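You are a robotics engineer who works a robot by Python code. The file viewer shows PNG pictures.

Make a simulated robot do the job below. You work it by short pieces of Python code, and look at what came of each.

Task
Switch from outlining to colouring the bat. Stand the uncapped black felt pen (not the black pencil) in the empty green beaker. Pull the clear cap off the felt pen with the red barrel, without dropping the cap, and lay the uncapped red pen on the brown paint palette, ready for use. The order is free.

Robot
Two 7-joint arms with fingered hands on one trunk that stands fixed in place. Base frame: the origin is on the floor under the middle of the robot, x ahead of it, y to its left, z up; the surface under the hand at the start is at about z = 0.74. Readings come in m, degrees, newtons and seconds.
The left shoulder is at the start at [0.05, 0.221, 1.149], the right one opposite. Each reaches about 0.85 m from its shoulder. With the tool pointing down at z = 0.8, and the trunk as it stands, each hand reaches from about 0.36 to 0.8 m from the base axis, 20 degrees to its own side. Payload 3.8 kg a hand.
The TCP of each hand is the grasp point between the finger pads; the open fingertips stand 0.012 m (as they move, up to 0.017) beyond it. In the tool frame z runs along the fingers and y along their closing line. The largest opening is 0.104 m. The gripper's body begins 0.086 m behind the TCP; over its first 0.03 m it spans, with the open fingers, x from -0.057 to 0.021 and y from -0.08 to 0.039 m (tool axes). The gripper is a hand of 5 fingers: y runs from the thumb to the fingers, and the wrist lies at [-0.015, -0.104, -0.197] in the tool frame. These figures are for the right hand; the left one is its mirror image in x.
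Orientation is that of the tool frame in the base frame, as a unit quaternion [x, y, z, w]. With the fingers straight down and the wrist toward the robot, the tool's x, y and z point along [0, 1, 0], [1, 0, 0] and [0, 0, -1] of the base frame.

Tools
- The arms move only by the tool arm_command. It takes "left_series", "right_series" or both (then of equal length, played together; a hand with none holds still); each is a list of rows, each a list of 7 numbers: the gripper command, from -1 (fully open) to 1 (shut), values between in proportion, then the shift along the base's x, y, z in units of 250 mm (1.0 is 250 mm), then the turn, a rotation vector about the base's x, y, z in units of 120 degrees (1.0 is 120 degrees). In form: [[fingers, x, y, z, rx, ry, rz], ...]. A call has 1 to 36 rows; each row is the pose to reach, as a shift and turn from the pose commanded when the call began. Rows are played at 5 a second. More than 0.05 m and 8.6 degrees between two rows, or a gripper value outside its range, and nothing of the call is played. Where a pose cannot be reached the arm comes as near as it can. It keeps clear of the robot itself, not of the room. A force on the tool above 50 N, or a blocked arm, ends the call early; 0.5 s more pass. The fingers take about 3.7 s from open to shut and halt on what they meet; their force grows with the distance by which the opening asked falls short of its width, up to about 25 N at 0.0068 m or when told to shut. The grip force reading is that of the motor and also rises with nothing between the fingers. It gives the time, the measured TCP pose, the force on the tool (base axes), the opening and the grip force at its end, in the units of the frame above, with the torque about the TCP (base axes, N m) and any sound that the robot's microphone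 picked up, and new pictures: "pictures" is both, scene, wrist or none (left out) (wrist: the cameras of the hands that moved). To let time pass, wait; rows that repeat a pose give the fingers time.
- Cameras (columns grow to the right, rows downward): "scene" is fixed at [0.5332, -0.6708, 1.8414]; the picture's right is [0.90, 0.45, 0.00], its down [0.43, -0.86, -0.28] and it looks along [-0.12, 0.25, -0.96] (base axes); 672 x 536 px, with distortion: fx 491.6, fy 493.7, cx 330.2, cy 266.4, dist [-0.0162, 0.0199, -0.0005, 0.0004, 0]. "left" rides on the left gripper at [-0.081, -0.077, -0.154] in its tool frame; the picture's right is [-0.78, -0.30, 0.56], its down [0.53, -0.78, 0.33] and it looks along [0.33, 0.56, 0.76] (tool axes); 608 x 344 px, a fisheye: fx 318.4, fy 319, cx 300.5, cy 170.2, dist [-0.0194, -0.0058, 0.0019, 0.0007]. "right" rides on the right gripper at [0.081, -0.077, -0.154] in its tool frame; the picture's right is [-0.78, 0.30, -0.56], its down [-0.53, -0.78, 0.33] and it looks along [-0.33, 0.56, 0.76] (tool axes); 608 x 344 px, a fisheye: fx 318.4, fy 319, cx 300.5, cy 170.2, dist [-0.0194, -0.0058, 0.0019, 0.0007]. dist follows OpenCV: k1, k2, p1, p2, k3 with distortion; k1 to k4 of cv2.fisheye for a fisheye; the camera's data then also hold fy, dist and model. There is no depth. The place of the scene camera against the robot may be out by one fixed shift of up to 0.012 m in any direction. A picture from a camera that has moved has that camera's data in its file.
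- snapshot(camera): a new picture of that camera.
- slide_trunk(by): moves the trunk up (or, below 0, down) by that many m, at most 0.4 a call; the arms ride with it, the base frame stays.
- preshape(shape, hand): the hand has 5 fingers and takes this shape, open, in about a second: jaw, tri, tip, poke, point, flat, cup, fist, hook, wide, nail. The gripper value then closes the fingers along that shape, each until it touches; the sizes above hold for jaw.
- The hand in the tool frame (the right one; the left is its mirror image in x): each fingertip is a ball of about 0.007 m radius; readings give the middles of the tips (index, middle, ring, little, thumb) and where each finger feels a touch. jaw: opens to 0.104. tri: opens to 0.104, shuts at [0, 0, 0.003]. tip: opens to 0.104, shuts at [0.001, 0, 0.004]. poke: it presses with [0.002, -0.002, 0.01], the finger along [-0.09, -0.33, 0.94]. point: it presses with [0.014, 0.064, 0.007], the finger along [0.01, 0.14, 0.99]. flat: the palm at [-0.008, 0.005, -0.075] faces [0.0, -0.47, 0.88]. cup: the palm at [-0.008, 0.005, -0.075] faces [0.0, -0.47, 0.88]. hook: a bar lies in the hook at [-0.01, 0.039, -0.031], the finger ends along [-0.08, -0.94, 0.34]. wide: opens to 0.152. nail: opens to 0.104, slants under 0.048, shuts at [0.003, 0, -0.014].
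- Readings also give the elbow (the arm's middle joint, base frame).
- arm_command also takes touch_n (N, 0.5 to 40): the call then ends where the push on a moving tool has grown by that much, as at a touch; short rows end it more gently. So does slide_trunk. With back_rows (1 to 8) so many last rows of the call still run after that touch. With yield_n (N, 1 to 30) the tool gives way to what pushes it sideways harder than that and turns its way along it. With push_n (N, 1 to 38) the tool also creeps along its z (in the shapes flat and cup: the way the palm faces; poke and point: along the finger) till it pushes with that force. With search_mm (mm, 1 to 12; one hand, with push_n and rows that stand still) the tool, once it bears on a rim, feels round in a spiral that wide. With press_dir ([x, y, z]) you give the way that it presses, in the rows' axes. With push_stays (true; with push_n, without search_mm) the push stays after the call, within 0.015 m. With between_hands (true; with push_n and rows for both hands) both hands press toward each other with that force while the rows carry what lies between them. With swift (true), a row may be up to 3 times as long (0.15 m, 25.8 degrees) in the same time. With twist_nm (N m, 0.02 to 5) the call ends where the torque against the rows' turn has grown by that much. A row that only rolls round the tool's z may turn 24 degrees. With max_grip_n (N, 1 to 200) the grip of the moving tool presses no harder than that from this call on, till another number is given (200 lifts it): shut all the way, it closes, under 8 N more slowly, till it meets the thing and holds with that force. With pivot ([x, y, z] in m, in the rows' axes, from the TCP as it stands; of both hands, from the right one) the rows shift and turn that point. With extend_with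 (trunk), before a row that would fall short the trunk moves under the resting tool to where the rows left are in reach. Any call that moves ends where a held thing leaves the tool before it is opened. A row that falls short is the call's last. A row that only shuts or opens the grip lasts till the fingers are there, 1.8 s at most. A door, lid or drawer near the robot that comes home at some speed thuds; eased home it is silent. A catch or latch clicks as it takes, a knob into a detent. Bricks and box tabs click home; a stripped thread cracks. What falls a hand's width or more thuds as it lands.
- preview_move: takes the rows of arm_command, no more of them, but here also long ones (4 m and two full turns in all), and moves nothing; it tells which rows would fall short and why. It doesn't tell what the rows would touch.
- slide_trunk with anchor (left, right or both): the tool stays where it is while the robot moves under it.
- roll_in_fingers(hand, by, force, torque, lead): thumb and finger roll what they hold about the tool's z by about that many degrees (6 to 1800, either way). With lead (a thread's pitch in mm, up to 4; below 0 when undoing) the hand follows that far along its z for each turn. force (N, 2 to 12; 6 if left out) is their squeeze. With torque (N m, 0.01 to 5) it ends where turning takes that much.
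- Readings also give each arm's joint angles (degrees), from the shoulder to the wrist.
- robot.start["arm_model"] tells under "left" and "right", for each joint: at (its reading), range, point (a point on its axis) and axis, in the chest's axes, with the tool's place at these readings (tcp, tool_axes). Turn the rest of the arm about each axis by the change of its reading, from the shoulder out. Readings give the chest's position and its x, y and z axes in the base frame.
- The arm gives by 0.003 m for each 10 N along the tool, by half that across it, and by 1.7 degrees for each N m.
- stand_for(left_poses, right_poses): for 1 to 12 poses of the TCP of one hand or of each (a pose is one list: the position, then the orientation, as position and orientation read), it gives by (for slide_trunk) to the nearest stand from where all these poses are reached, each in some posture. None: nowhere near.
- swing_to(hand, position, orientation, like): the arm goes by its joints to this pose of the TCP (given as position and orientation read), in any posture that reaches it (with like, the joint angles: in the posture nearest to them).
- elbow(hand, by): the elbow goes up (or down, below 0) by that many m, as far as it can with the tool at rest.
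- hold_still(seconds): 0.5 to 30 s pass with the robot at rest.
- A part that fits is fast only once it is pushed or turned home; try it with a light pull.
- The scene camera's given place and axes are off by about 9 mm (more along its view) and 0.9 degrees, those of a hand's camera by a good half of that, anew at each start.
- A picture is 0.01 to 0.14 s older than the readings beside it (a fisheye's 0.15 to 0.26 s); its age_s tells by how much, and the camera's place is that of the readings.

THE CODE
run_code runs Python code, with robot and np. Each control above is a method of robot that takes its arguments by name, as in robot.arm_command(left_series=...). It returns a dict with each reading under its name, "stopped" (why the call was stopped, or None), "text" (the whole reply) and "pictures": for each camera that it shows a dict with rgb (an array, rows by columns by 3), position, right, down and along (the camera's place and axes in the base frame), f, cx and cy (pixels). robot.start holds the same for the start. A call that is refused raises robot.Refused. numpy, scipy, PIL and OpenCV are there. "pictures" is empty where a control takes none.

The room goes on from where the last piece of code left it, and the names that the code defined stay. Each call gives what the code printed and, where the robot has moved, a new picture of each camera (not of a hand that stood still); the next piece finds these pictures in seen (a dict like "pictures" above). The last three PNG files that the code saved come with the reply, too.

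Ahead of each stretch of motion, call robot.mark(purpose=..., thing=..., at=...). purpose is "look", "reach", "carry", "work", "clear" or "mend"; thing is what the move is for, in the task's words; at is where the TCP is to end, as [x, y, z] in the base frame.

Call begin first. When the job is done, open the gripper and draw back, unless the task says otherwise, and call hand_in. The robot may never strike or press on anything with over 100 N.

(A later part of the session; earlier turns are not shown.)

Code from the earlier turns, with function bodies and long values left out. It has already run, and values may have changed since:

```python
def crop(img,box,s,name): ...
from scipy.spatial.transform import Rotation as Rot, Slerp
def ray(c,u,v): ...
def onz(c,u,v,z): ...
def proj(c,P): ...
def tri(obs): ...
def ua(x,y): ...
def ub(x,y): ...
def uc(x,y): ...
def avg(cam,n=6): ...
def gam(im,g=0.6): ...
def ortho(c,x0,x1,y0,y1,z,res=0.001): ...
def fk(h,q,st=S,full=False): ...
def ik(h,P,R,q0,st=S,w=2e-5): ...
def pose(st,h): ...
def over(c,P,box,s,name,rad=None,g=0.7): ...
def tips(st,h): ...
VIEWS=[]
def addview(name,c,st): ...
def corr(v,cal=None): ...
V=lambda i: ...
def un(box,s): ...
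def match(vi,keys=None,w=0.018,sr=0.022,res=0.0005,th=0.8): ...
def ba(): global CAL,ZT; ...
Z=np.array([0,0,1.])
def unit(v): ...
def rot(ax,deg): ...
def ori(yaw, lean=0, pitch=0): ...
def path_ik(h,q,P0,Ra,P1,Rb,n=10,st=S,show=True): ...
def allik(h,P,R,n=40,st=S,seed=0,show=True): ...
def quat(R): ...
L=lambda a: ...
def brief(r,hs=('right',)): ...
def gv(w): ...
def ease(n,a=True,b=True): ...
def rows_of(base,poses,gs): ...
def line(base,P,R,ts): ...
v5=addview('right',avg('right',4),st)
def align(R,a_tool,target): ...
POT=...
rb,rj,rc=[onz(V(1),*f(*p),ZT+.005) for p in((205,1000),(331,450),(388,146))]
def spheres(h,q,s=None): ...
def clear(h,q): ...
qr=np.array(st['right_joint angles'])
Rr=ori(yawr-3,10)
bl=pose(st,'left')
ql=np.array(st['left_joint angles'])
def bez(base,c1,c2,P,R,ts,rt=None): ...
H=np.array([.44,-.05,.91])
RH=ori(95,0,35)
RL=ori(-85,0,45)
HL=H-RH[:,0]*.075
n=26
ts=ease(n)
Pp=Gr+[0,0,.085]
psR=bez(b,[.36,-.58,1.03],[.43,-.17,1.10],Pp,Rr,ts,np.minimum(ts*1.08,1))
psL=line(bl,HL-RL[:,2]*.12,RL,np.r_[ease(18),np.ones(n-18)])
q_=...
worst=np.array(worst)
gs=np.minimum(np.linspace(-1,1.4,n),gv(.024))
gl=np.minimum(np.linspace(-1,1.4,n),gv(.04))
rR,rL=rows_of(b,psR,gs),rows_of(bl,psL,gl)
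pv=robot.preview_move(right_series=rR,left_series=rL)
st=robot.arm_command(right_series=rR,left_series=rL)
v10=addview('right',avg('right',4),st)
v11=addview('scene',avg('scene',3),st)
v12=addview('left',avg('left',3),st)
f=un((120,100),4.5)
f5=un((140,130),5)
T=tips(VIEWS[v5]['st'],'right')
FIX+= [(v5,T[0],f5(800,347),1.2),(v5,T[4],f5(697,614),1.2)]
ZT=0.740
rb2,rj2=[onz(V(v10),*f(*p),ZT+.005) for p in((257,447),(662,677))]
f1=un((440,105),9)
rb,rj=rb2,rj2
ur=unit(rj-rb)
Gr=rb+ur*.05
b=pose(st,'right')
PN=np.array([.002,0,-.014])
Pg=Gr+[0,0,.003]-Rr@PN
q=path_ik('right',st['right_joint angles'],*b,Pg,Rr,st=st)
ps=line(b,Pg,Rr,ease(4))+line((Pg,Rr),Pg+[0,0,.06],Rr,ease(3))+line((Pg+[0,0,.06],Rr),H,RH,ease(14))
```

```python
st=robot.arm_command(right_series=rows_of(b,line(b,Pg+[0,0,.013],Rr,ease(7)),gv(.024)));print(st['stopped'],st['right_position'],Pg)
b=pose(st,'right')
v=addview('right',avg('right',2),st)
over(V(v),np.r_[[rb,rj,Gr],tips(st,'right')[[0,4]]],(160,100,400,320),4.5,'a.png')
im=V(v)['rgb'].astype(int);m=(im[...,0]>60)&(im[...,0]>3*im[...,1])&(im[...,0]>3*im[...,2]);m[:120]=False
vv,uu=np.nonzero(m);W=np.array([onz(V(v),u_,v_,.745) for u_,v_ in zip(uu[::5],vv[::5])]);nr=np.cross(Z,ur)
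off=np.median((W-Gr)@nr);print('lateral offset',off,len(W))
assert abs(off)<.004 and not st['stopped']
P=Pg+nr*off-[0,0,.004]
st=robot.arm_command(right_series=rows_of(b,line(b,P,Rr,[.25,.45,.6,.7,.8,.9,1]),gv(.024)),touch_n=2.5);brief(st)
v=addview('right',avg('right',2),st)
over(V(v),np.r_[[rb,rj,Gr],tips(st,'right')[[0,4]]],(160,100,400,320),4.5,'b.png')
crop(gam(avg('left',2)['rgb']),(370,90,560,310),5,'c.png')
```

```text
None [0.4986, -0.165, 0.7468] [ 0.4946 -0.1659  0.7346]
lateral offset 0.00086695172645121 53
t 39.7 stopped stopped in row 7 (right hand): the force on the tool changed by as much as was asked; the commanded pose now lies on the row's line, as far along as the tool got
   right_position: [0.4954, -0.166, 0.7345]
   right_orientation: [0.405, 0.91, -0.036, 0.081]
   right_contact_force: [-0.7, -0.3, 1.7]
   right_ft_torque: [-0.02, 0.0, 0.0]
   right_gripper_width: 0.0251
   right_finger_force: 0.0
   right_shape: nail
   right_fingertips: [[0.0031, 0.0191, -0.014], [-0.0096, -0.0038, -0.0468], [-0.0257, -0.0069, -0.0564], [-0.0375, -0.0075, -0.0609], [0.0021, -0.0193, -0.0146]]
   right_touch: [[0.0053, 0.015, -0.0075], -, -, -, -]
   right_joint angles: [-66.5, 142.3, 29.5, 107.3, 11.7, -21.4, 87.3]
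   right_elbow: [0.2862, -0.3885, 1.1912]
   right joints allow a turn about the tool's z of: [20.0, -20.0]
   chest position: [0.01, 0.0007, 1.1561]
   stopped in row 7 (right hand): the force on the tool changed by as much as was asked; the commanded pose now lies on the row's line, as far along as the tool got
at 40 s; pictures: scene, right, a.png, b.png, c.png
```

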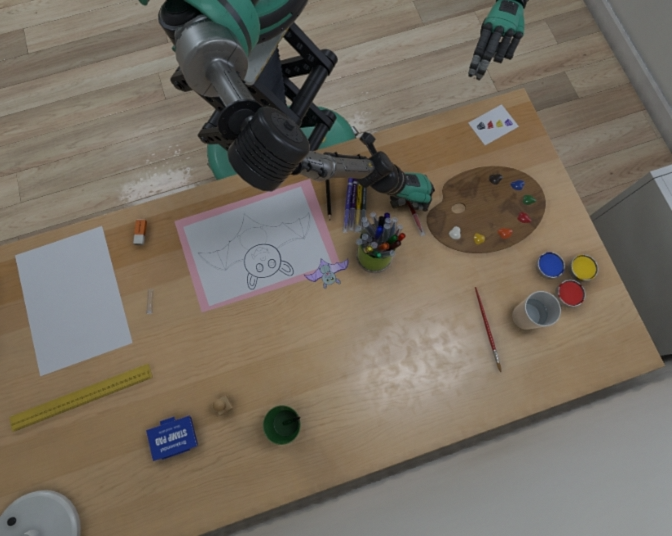

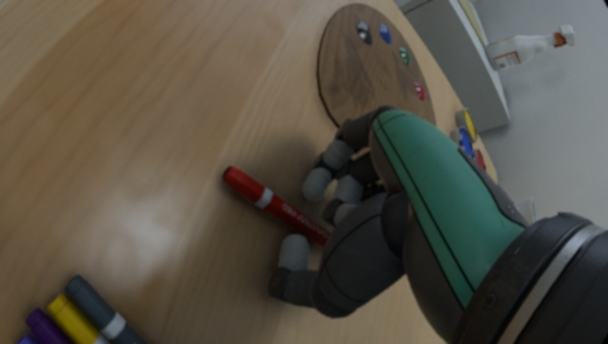

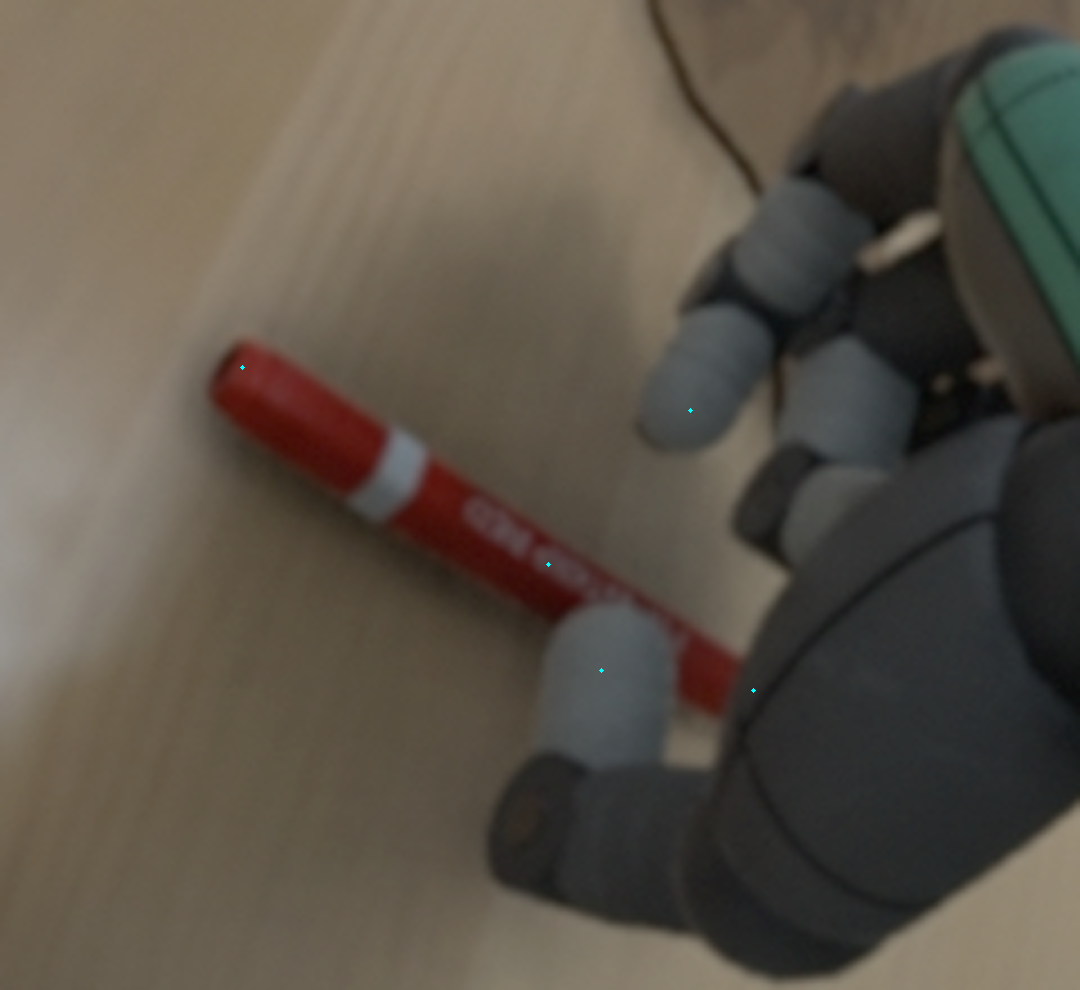

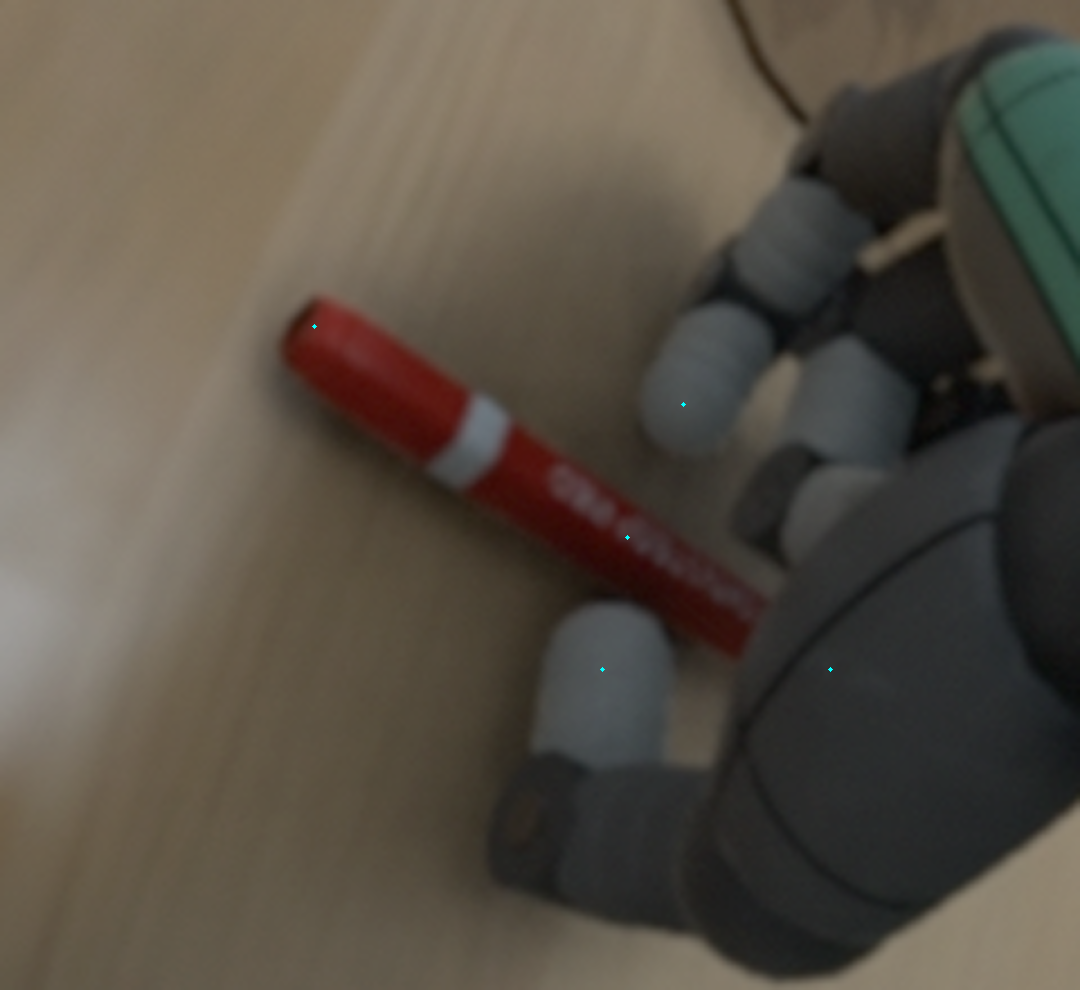

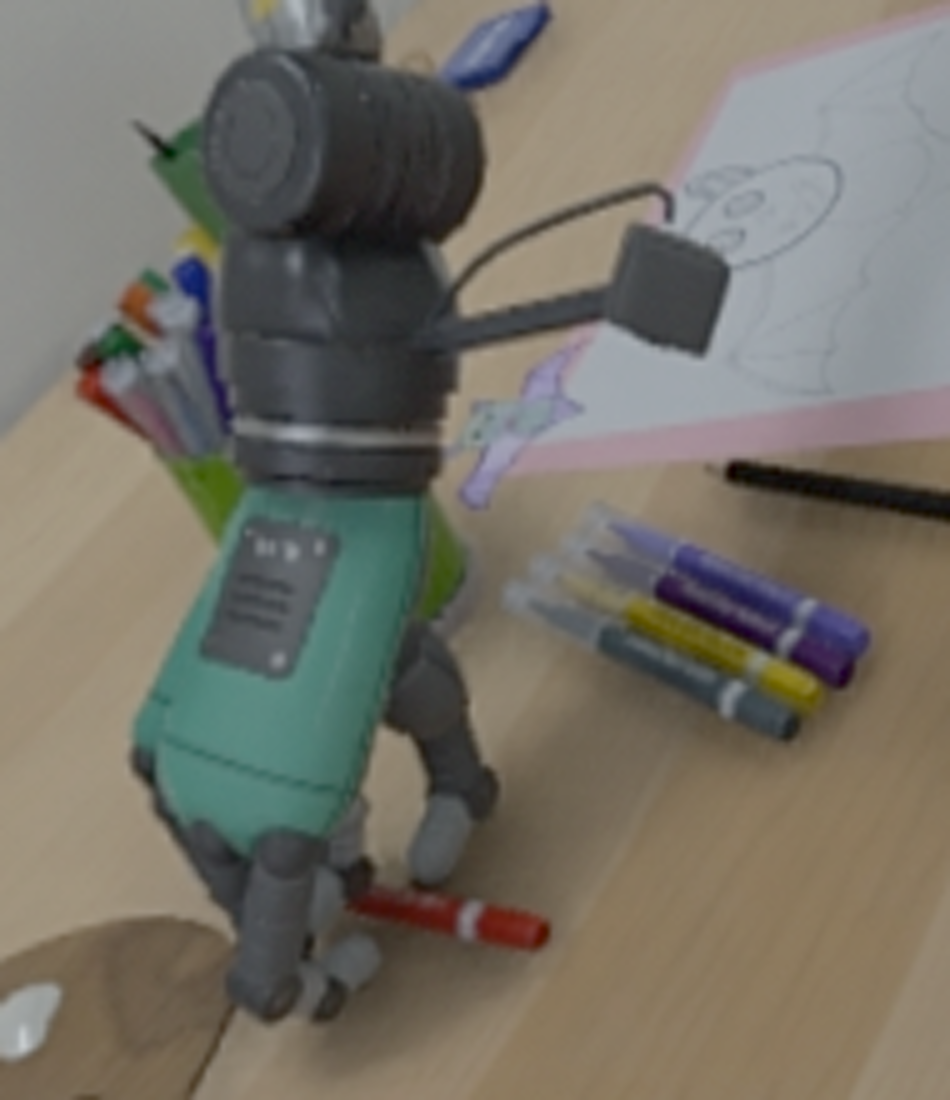

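```python
st=robot.arm_command(right_series=[[1,0,0,0,0,0,0]]*2,max_grip_n=6,push_n=3,press_dir=[0,0,-1]);brief(st)
crop(gam(avg('right',2)['rgb']),(160,100,400,320),4.5,'b.png')
crop(gam(avg('left',2)['rgb']),(390,210,510,310),8,'c.png')
```

```text
t 41.6 stopped None
   right_position: [0.4952, -0.1664, 0.7343]
   right_orientation: [0.406, 0.909, -0.036, 0.082]
   right_contact_force: [-0.3, -0.5, 2.2]
   right_mean force: [0.23, 0.08, 2.31]
   right_ft_torque: [-0.01, -0.02, 0.02]
   right_gripper_width: 0.0069
   right_finger_force: 5.6
   right_shape: nail
   right_fingertips: [[0.0045, 0.0094, -0.014], [-0.0093, -0.0034, -0.0536], [-0.0247, -0.0063, -0.061], [-0.0363, -0.0082, -0.0665], [0.0029, -0.0128, -0.016]]
   right_touch: [[0.0043, 0.0062, -0.0107], -, -, -, [0.0049, -0.0067, -0.0134]]
   right_joint angles: [-66.6, 142.2, 29.6, 107.2, 11.7, -21.4, 87.3]
   right_elbow: [0.2877, -0.3894, 1.1884]
   right joints allow a turn about the tool's z of: [20.0, -40.0]
   chest position: [0.0098, 0.0005, 1.1561]
at 42 s; pictures: scene, right, b.png, c.png
```

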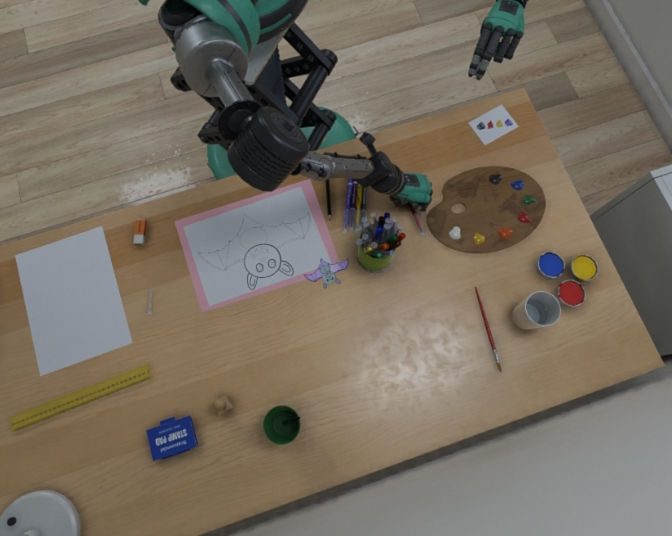

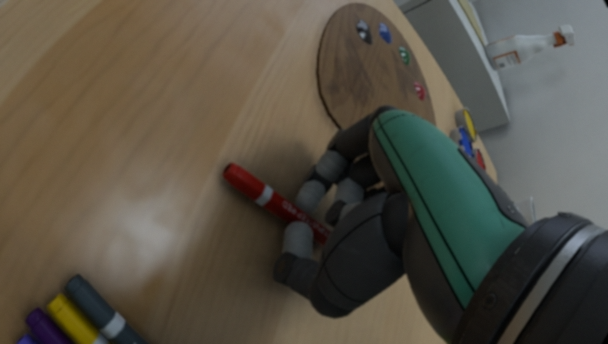

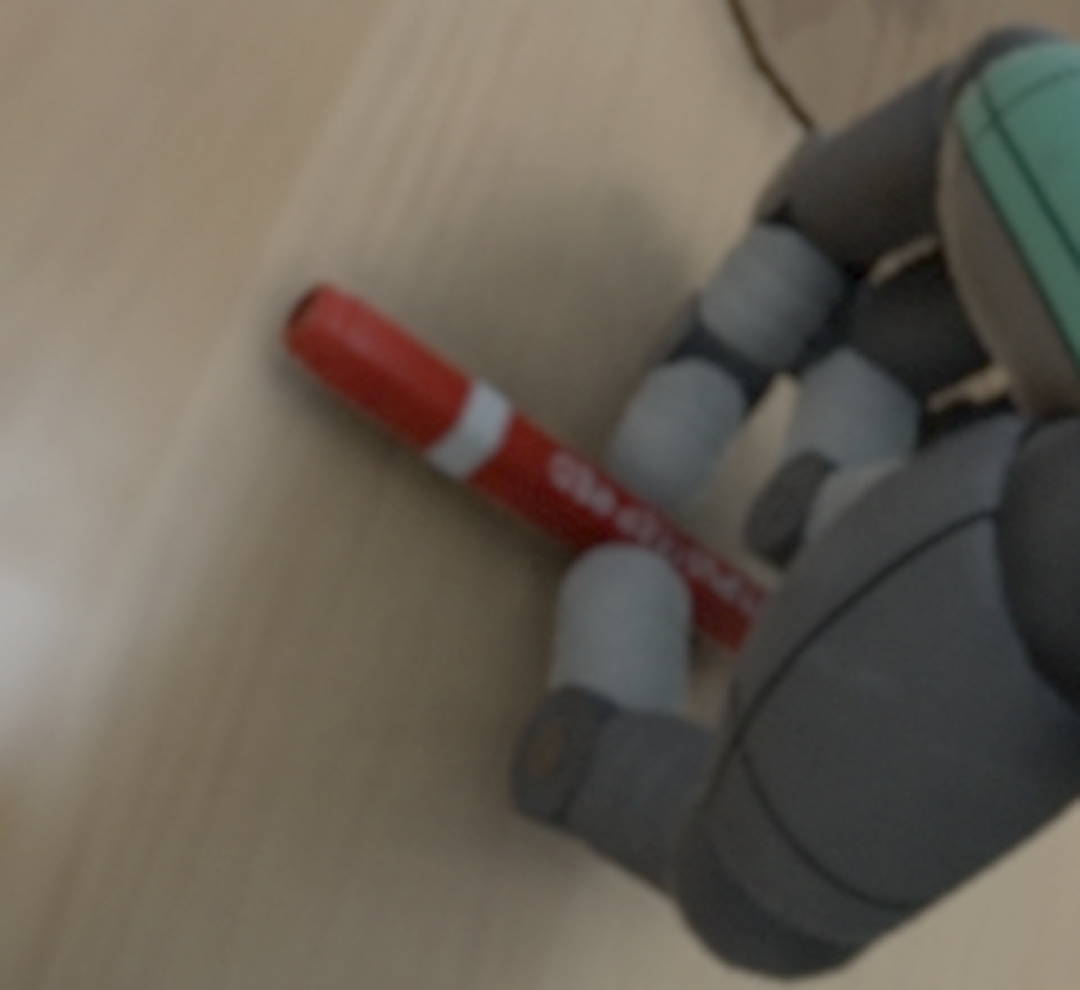

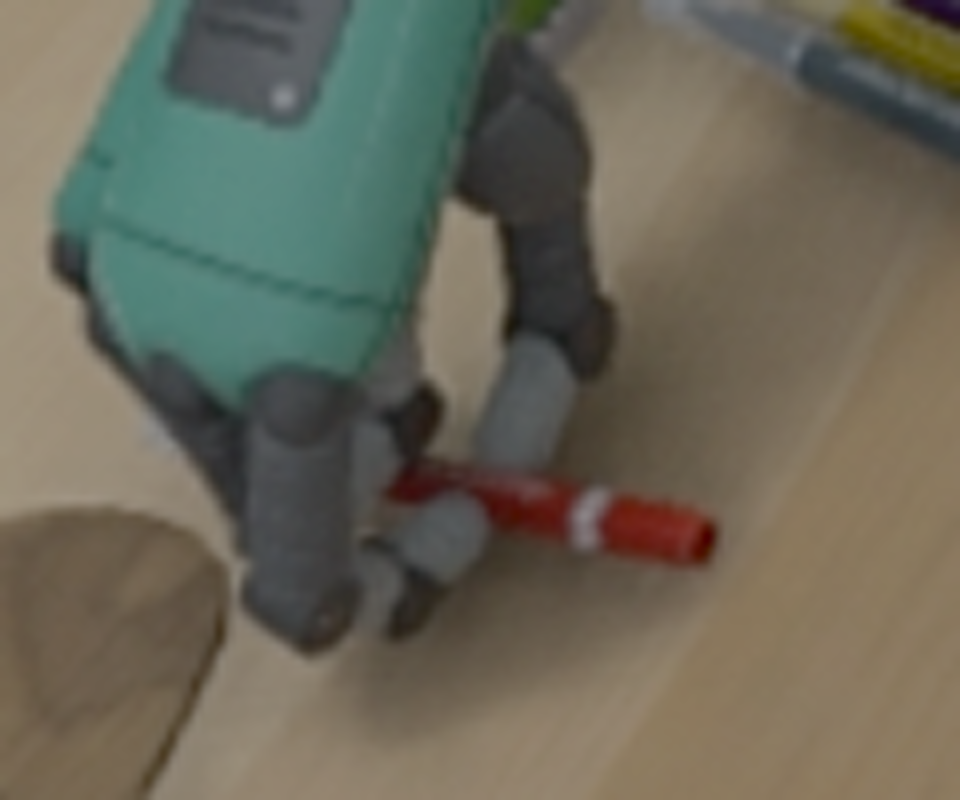

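```python
robot.mark(purpose='carry',thing='felt pen with the red barrel, up to the other hand',at=L(H))
st=robot.arm_command(right_series=[[1,0,0,z/.25,0,0,0] for z in(.004,.01,.018,.026,.034,.042)]);brief(st)
va=addview('right',avg('right',2),st);vb=addview('left',avg('left',2),st)
crop(gam(V(va)['rgb']),(160,100,400,320),4.5,'b.png')
crop(gam(V(vb)['rgb']),(380,190,500,290),8,'c.png')
```

```text
t 43.2 stopped None
   right_position: [0.4943, -0.1653, 0.7755]
   right_orientation: [0.406, 0.909, -0.037, 0.082]
   right_contact_force: [-1.2, -0.5, -0.3]
   right_ft_torque: [0.03, 0.0, 0.0]
   right_gripper_width: 0.0059
   right_finger_force: 5.4
   right_shape: nail
   right_fingertips: [[0.0045, 0.0094, -0.014], [-0.0082, -0.0032, -0.055], [-0.0251, -0.0064, -0.0627], [-0.0371, -0.0057, -0.0684], [0.0028, -0.012, -0.0152]]
   right_touch: [[0.0025, 0.0048, -0.0104], -, -, -, [0.0024, -0.007, -0.0124]]
   right_joint angles: [-57.0, 142.9, 25.5, 112.4, 17.6, -20.3, 85.7]
   right_elbow: [0.2804, -0.3868, 1.2278]
   right joints allow a turn about the tool's z of: [40.0, -10.0]
   chest position: [0.01, 0.0006, 1.1561]
at 43 s; pictures: scene, right, b.png, c.png
```

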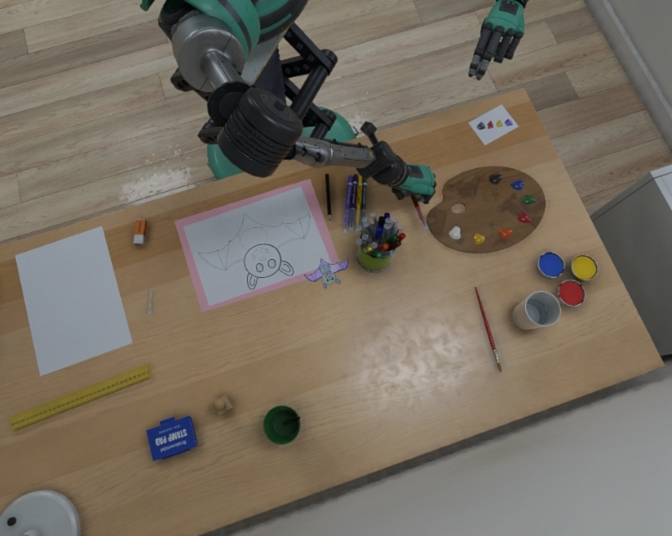

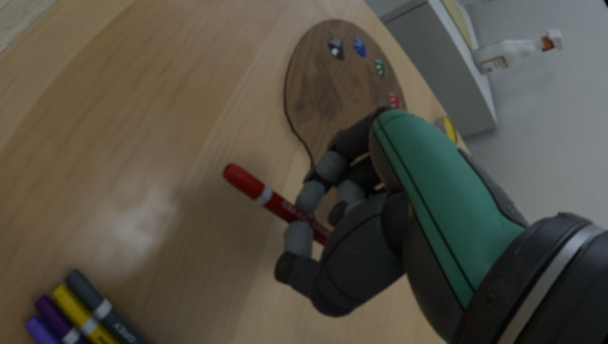

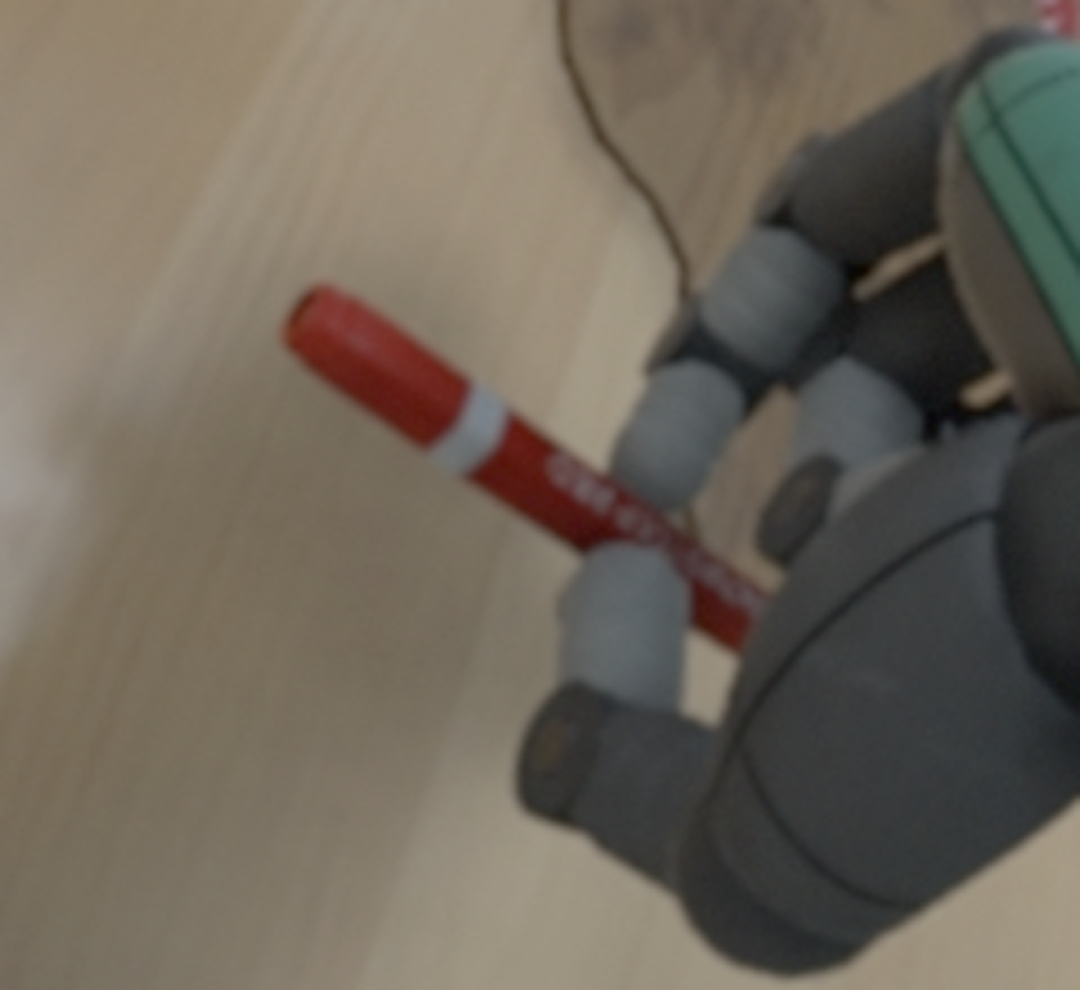

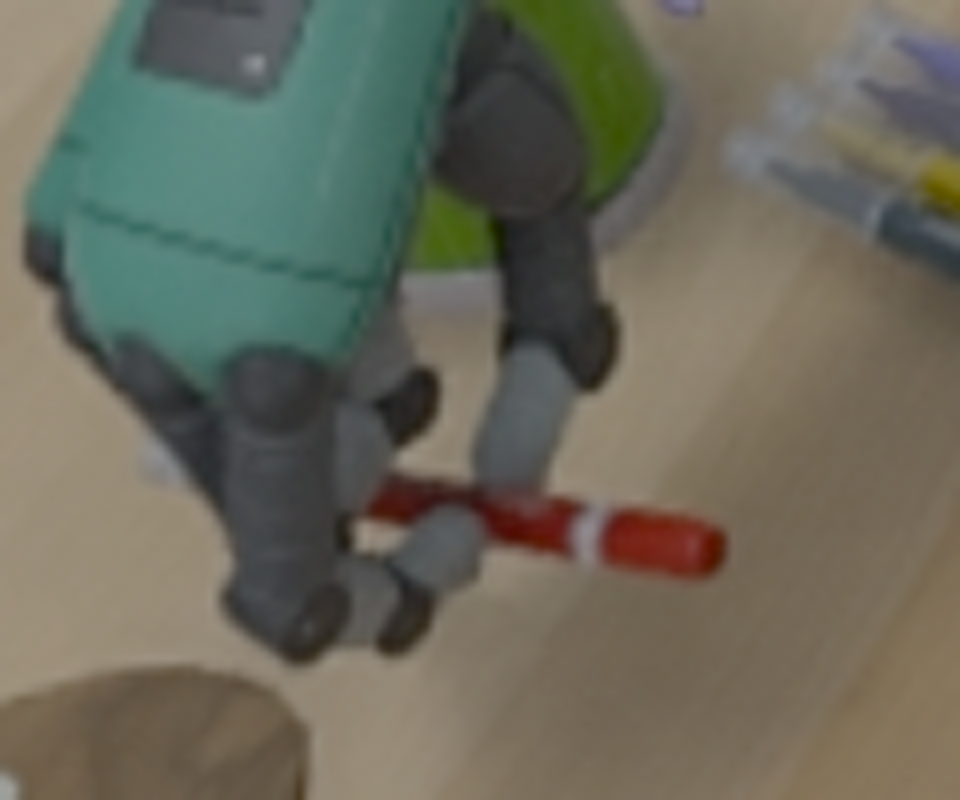

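```python
b=pose(st,'right');axr=b[1].T@ur;print(axr)
uh=np.array([np.cos(np.radians(5)),np.sin(np.radians(5)),0])
RH=align(ori(92,10,32),axr,uh)
n=15;ts=ease(n)
ps=bez(b,b[0]+[0,.005,.07],H+[.01,-.05,0],H,RH,ts,ts**1.4)
q=np.array(st['right_joint angles']);cl_=[]
for P,R in ps:
    q,e=ik('right',P,R,q,st);cl_.append(clear('right',q)[0])
print(cl_,q)
rows=rows_of(b,ps,1);pv=robot.preview_move(right_series=rows);print(pv['text'])
assert min(cl_)>.03 and 'every row is in reach' in pv['text']
st=robot.arm_command(right_series=rows);brief(st)
va=addview('right',avg('right',2),st);vb=addview('left',avg('left',3),st);vc=addview('scene',avg('scene',3),st)
p,R=pose(st,'right');pg=p+R@[.003,-.001,-.0105];a=R@axr
PP=[pg+a*(s-.05) for s in(0,.05,.0925,.1487)]
over(V(va),PP,(160,100,400,320),4.5,'a.png')
over(V(vb),PP,(260,140,460,320),6,'b.png')
over(V(vc),PP,(370,50,490,170),9,'c.png')
```

```text
[-0.9817  0.0656  0.1788]
[0.046, 0.047, 0.049, 0.053, 0.059, 0.067, 0.075, 0.083, 0.09, 0.094, 0.091, 0.087, 0.082, 0.078, 0.074] [-64.1277 124.9845  46.327  110.8278  10.9292  30.2086  57.5425]
every row is in reach
right fingertips at the last pose, as now bent (base frame): [[0.434, -0.05, 0.926], [0.441, -0.083, 0.956], [0.457, -0.09, 0.963], [0.468, -0.094, 0.968], [0.436, -0.069, 0.916]]
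t 46.6 stopped None
   right_position: [0.4387, -0.0506, 0.91]
   right_orientation: [0.014, 0.959, 0.276, 0.063]
   right_contact_force: [-0.8, -0.3, 0.2]
   right_ft_torque: [-0.01, 0.02, 0.02]
   right_gripper_width: 0.0059
   right_finger_force: 4.7
   right_shape: nail
   right_fingertips: [[0.0045, 0.0094, -0.014], [-0.0082, -0.0032, -0.055], [-0.0251, -0.0064, -0.0627], [-0.0371, -0.0057, -0.0684], [0.0028, -0.012, -0.0152]]
   right_touch: [[0.0026, 0.004, -0.0098], -, -, -, [0.0029, -0.007, -0.012]]
   right_joint angles: [-62.4, 125.8, 44.2, 111.0, 13.9, 30.8, 55.4]
   right_elbow: [0.2332, -0.4436, 1.1912]
   right joints allow a turn about the tool's z of: [30.0, -120.0]
   chest position: [0.0102, 0.0004, 1.1561]
at 47 s; pictures: scene, right, a.png, b.png, c.png
```

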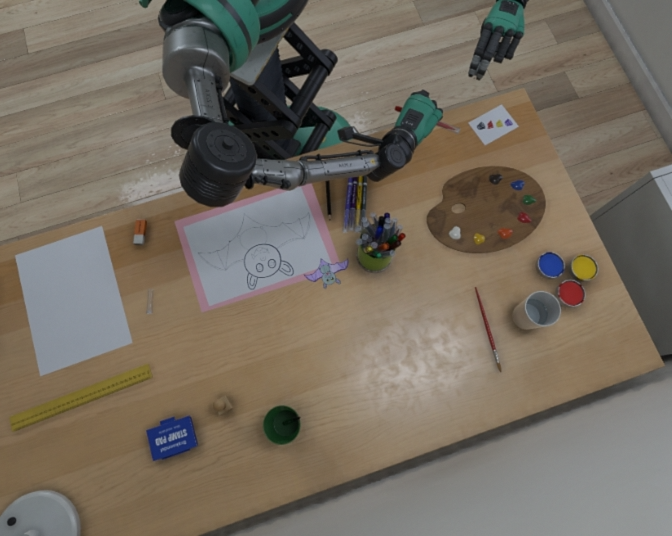

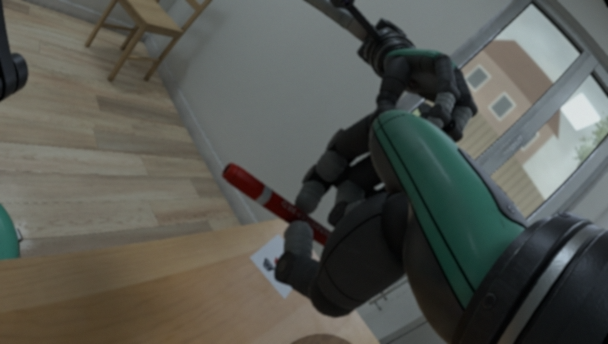

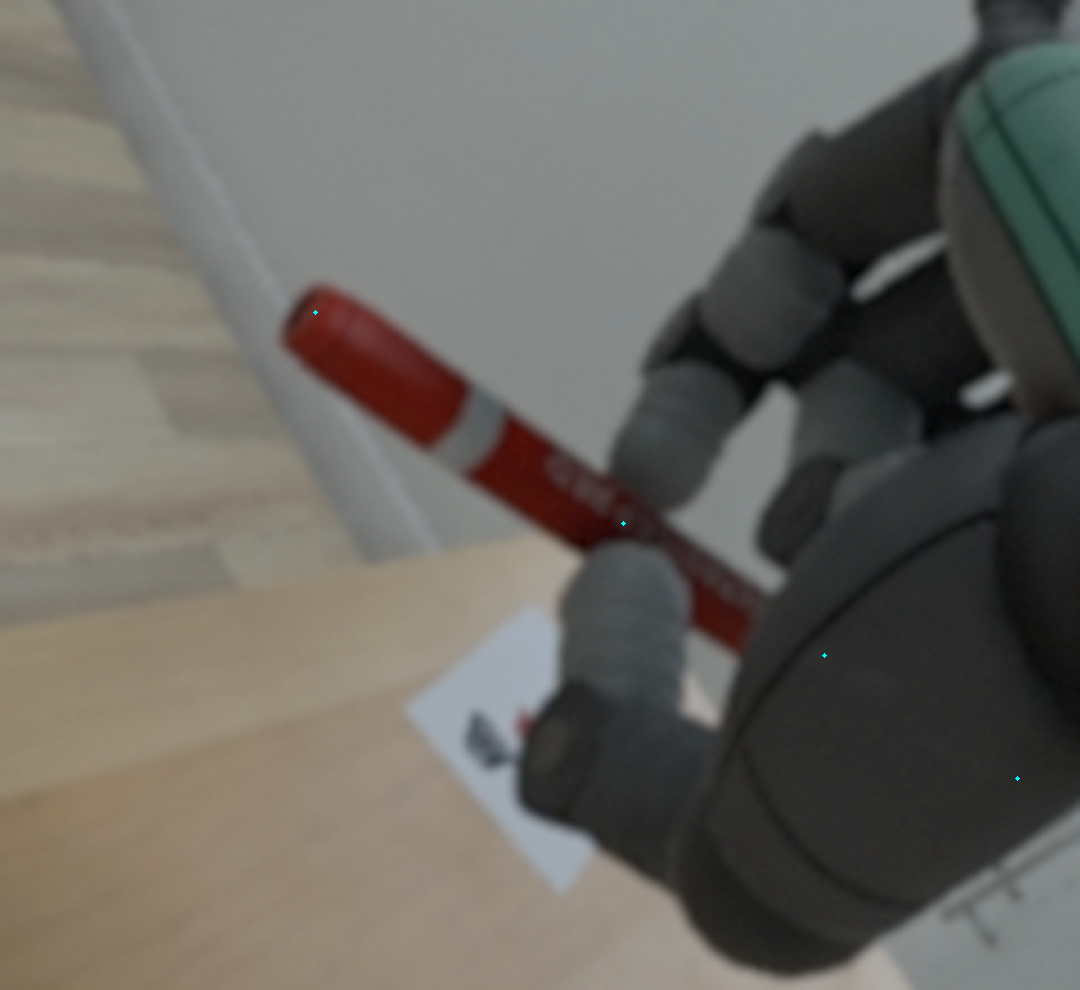

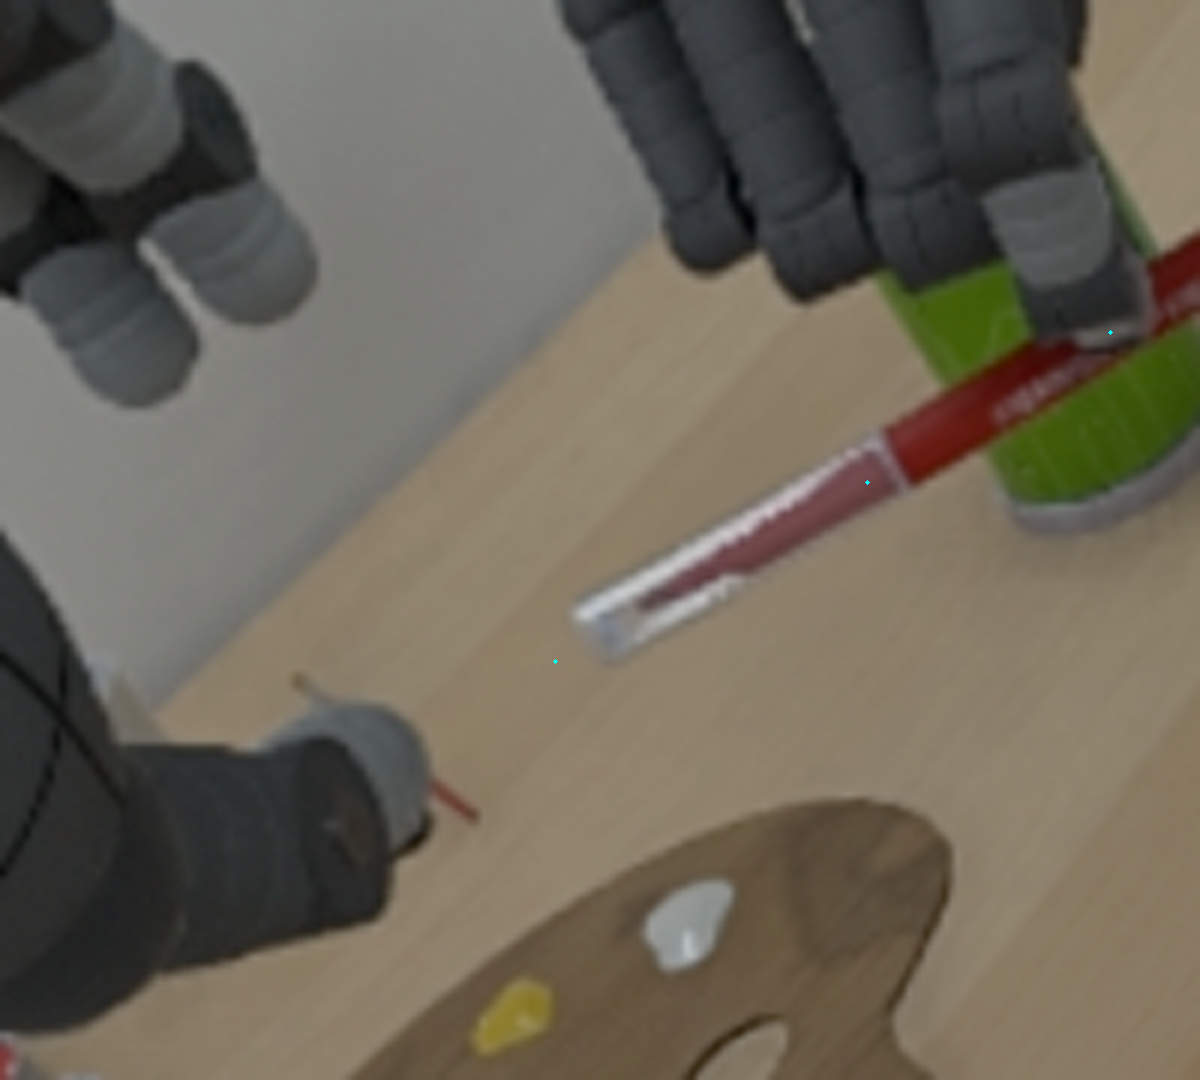

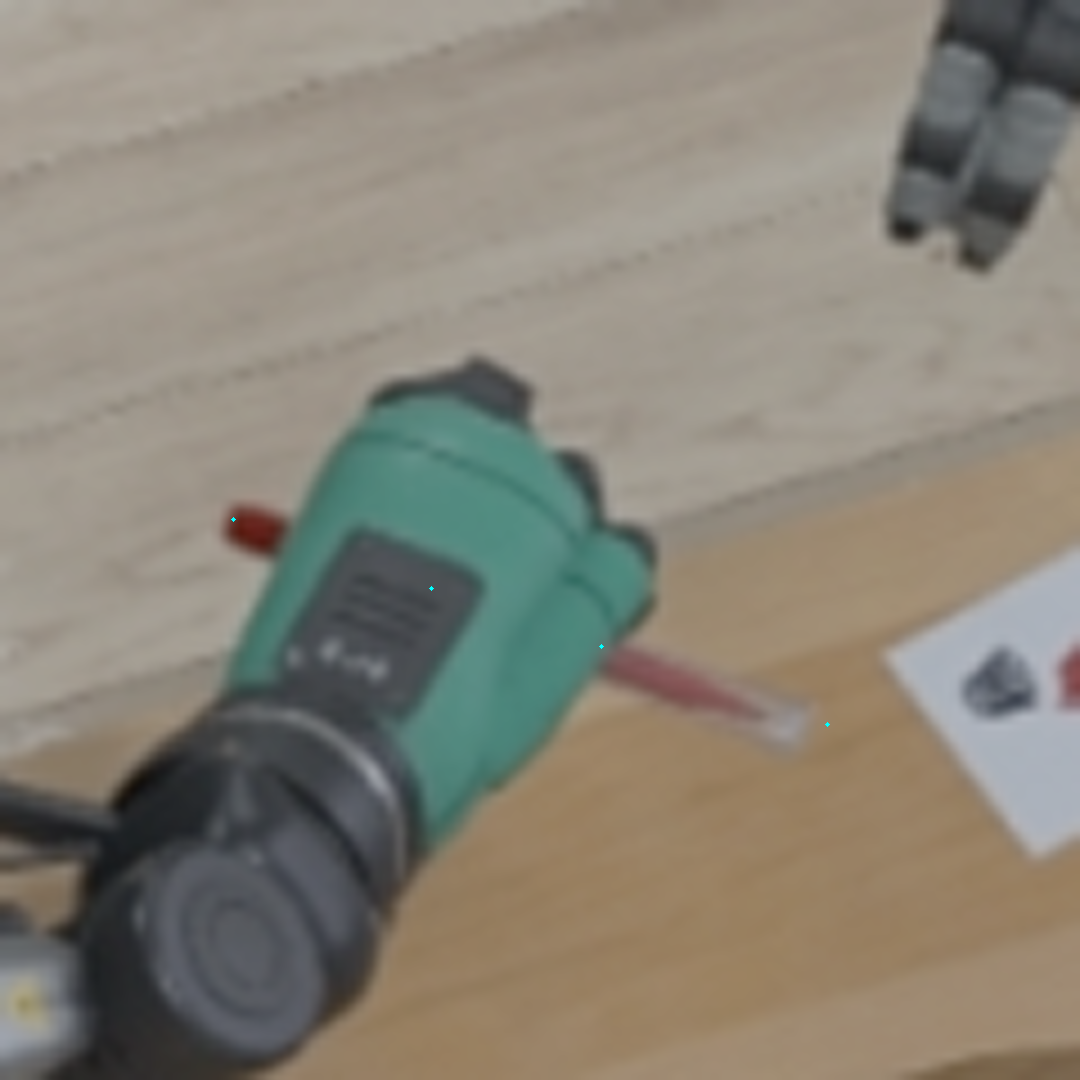

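```python
fa,fb,fc=un((160,100),4.5),un((260,140),6),un((370,50),9)
CE,e1=tri([(V(vb),*fb(592,636)),(V(vc),*fc(806,730))]);BU,e2=tri([(V(va),*fa(303,315)),(V(vc),*fc(228,521))])
print(CE,e1,BU,e2,np.linalg.norm(CE-BU),unit(CE-BU),a)
ah=unit(CE-BU);GC=CE-ah*.023
bl=pose(st,'left');RL=align(ori(-85,0,45),np.array([1.,0,0]),ah)
PT=np.array([0,-.0005,.002]);PL=GC-RL@PT
robot.mark(purpose='reach',thing='clear cap of the red felt pen',at=L(PL))
n=11
ps=bez(bl,bl[0]+(PL-bl[0])*.3,PL-RL[:,2]*.04,PL,RL,ease(n))
st=robot.arm_command(left_series=rows_of(bl,ps,np.linspace(gv(.04),gv(.026),n)));brief(st,('left','right'));print(PL)
vb=addview('left',avg('left',3),st);vc=addview('scene',avg('scene',3),st)
T=tips(st,'left')[[0,1,4]]
over(V(vb),np.r_[[CE,GC,BU],T],(240,110,440,290),6,'b.png')
over(V(vc),np.r_[[CE,GC,BU],T],(370,50,490,170),9,'c.png')
p,R=pose(st,'left');print(R.T@(GC-p))
```

```text
[ 0.5279 -0.0515  0.9168] [0.001, 0.001] [ 0.3836 -0.0616  0.9172] [0.0001, 0.0001] 0.14458087865460684 [ 0.9976  0.0697 -0.0032] [ 0.996   0.0894 -0.0043]
t 49.2 stopped None
   left_position: [0.5049, -0.0511, 0.9204]
   left_orientation: [0.923, 0.033, 0.012, 0.384]
   left_contact_force: [-0.8, 0.3, 0.2]
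   left_ft_torque: [0.02, 0.02, -0.02]
   left_gripper_width: 0.0248
   left_finger_force: 0.1
   left_shape: tri
   left_fingertips: [[-0.0092, 0.0209, 0.0042], [0.0085, 0.0198, 0.0043], [0.0244, -0.0073, -0.0554], [0.0352, -0.0082, -0.0621], [0.0001, -0.0207, 0.0029]]
   left_joint angles: [55.1, 34.7, -58.0, 88.0, 132.4, -44.6, -78.4]
   left_elbow: [0.247, 0.365, 0.9881]
   right_position: [0.4388, -0.0508, 0.9096]
   right_orientation: [0.014, 0.959, 0.276, 0.063]
   right_contact_force: [-0.6, 0.0, 0.0]
   right_ft_torque: [0.02, -0.04, 0.01]
   right_gripper_width: 0.0059
   right_finger_force: 5.3
   right_shape: nail
   right_fingertips: [[0.0045, 0.0094, -0.014], [-0.0082, -0.0032, -0.055], [-0.0251, -0.0064, -0.0627], [-0.0371, -0.0057, -0.0684], [0.0028, -0.012, -0.0152]]
   right_touch: [[0.0033, 0.0039, -0.0101], -, -, -, [0.0034, -0.007, -0.012]]
   right_joint angles: [-62.2, 125.7, 44.1, 111.1, 13.9, 30.7, 55.5]
   right_elbow: [0.2332, -0.4436, 1.1912]
   left joints allow a turn about the tool's z of: [120.0, -40.0]
   chest position: [0.0114, 0.0001, 1.155]
[ 0.5049 -0.0521  0.9186]
[-0.0001 -0.0011  0.0039]
at 49 s; pictures: scene, left, b.png, c.png
```

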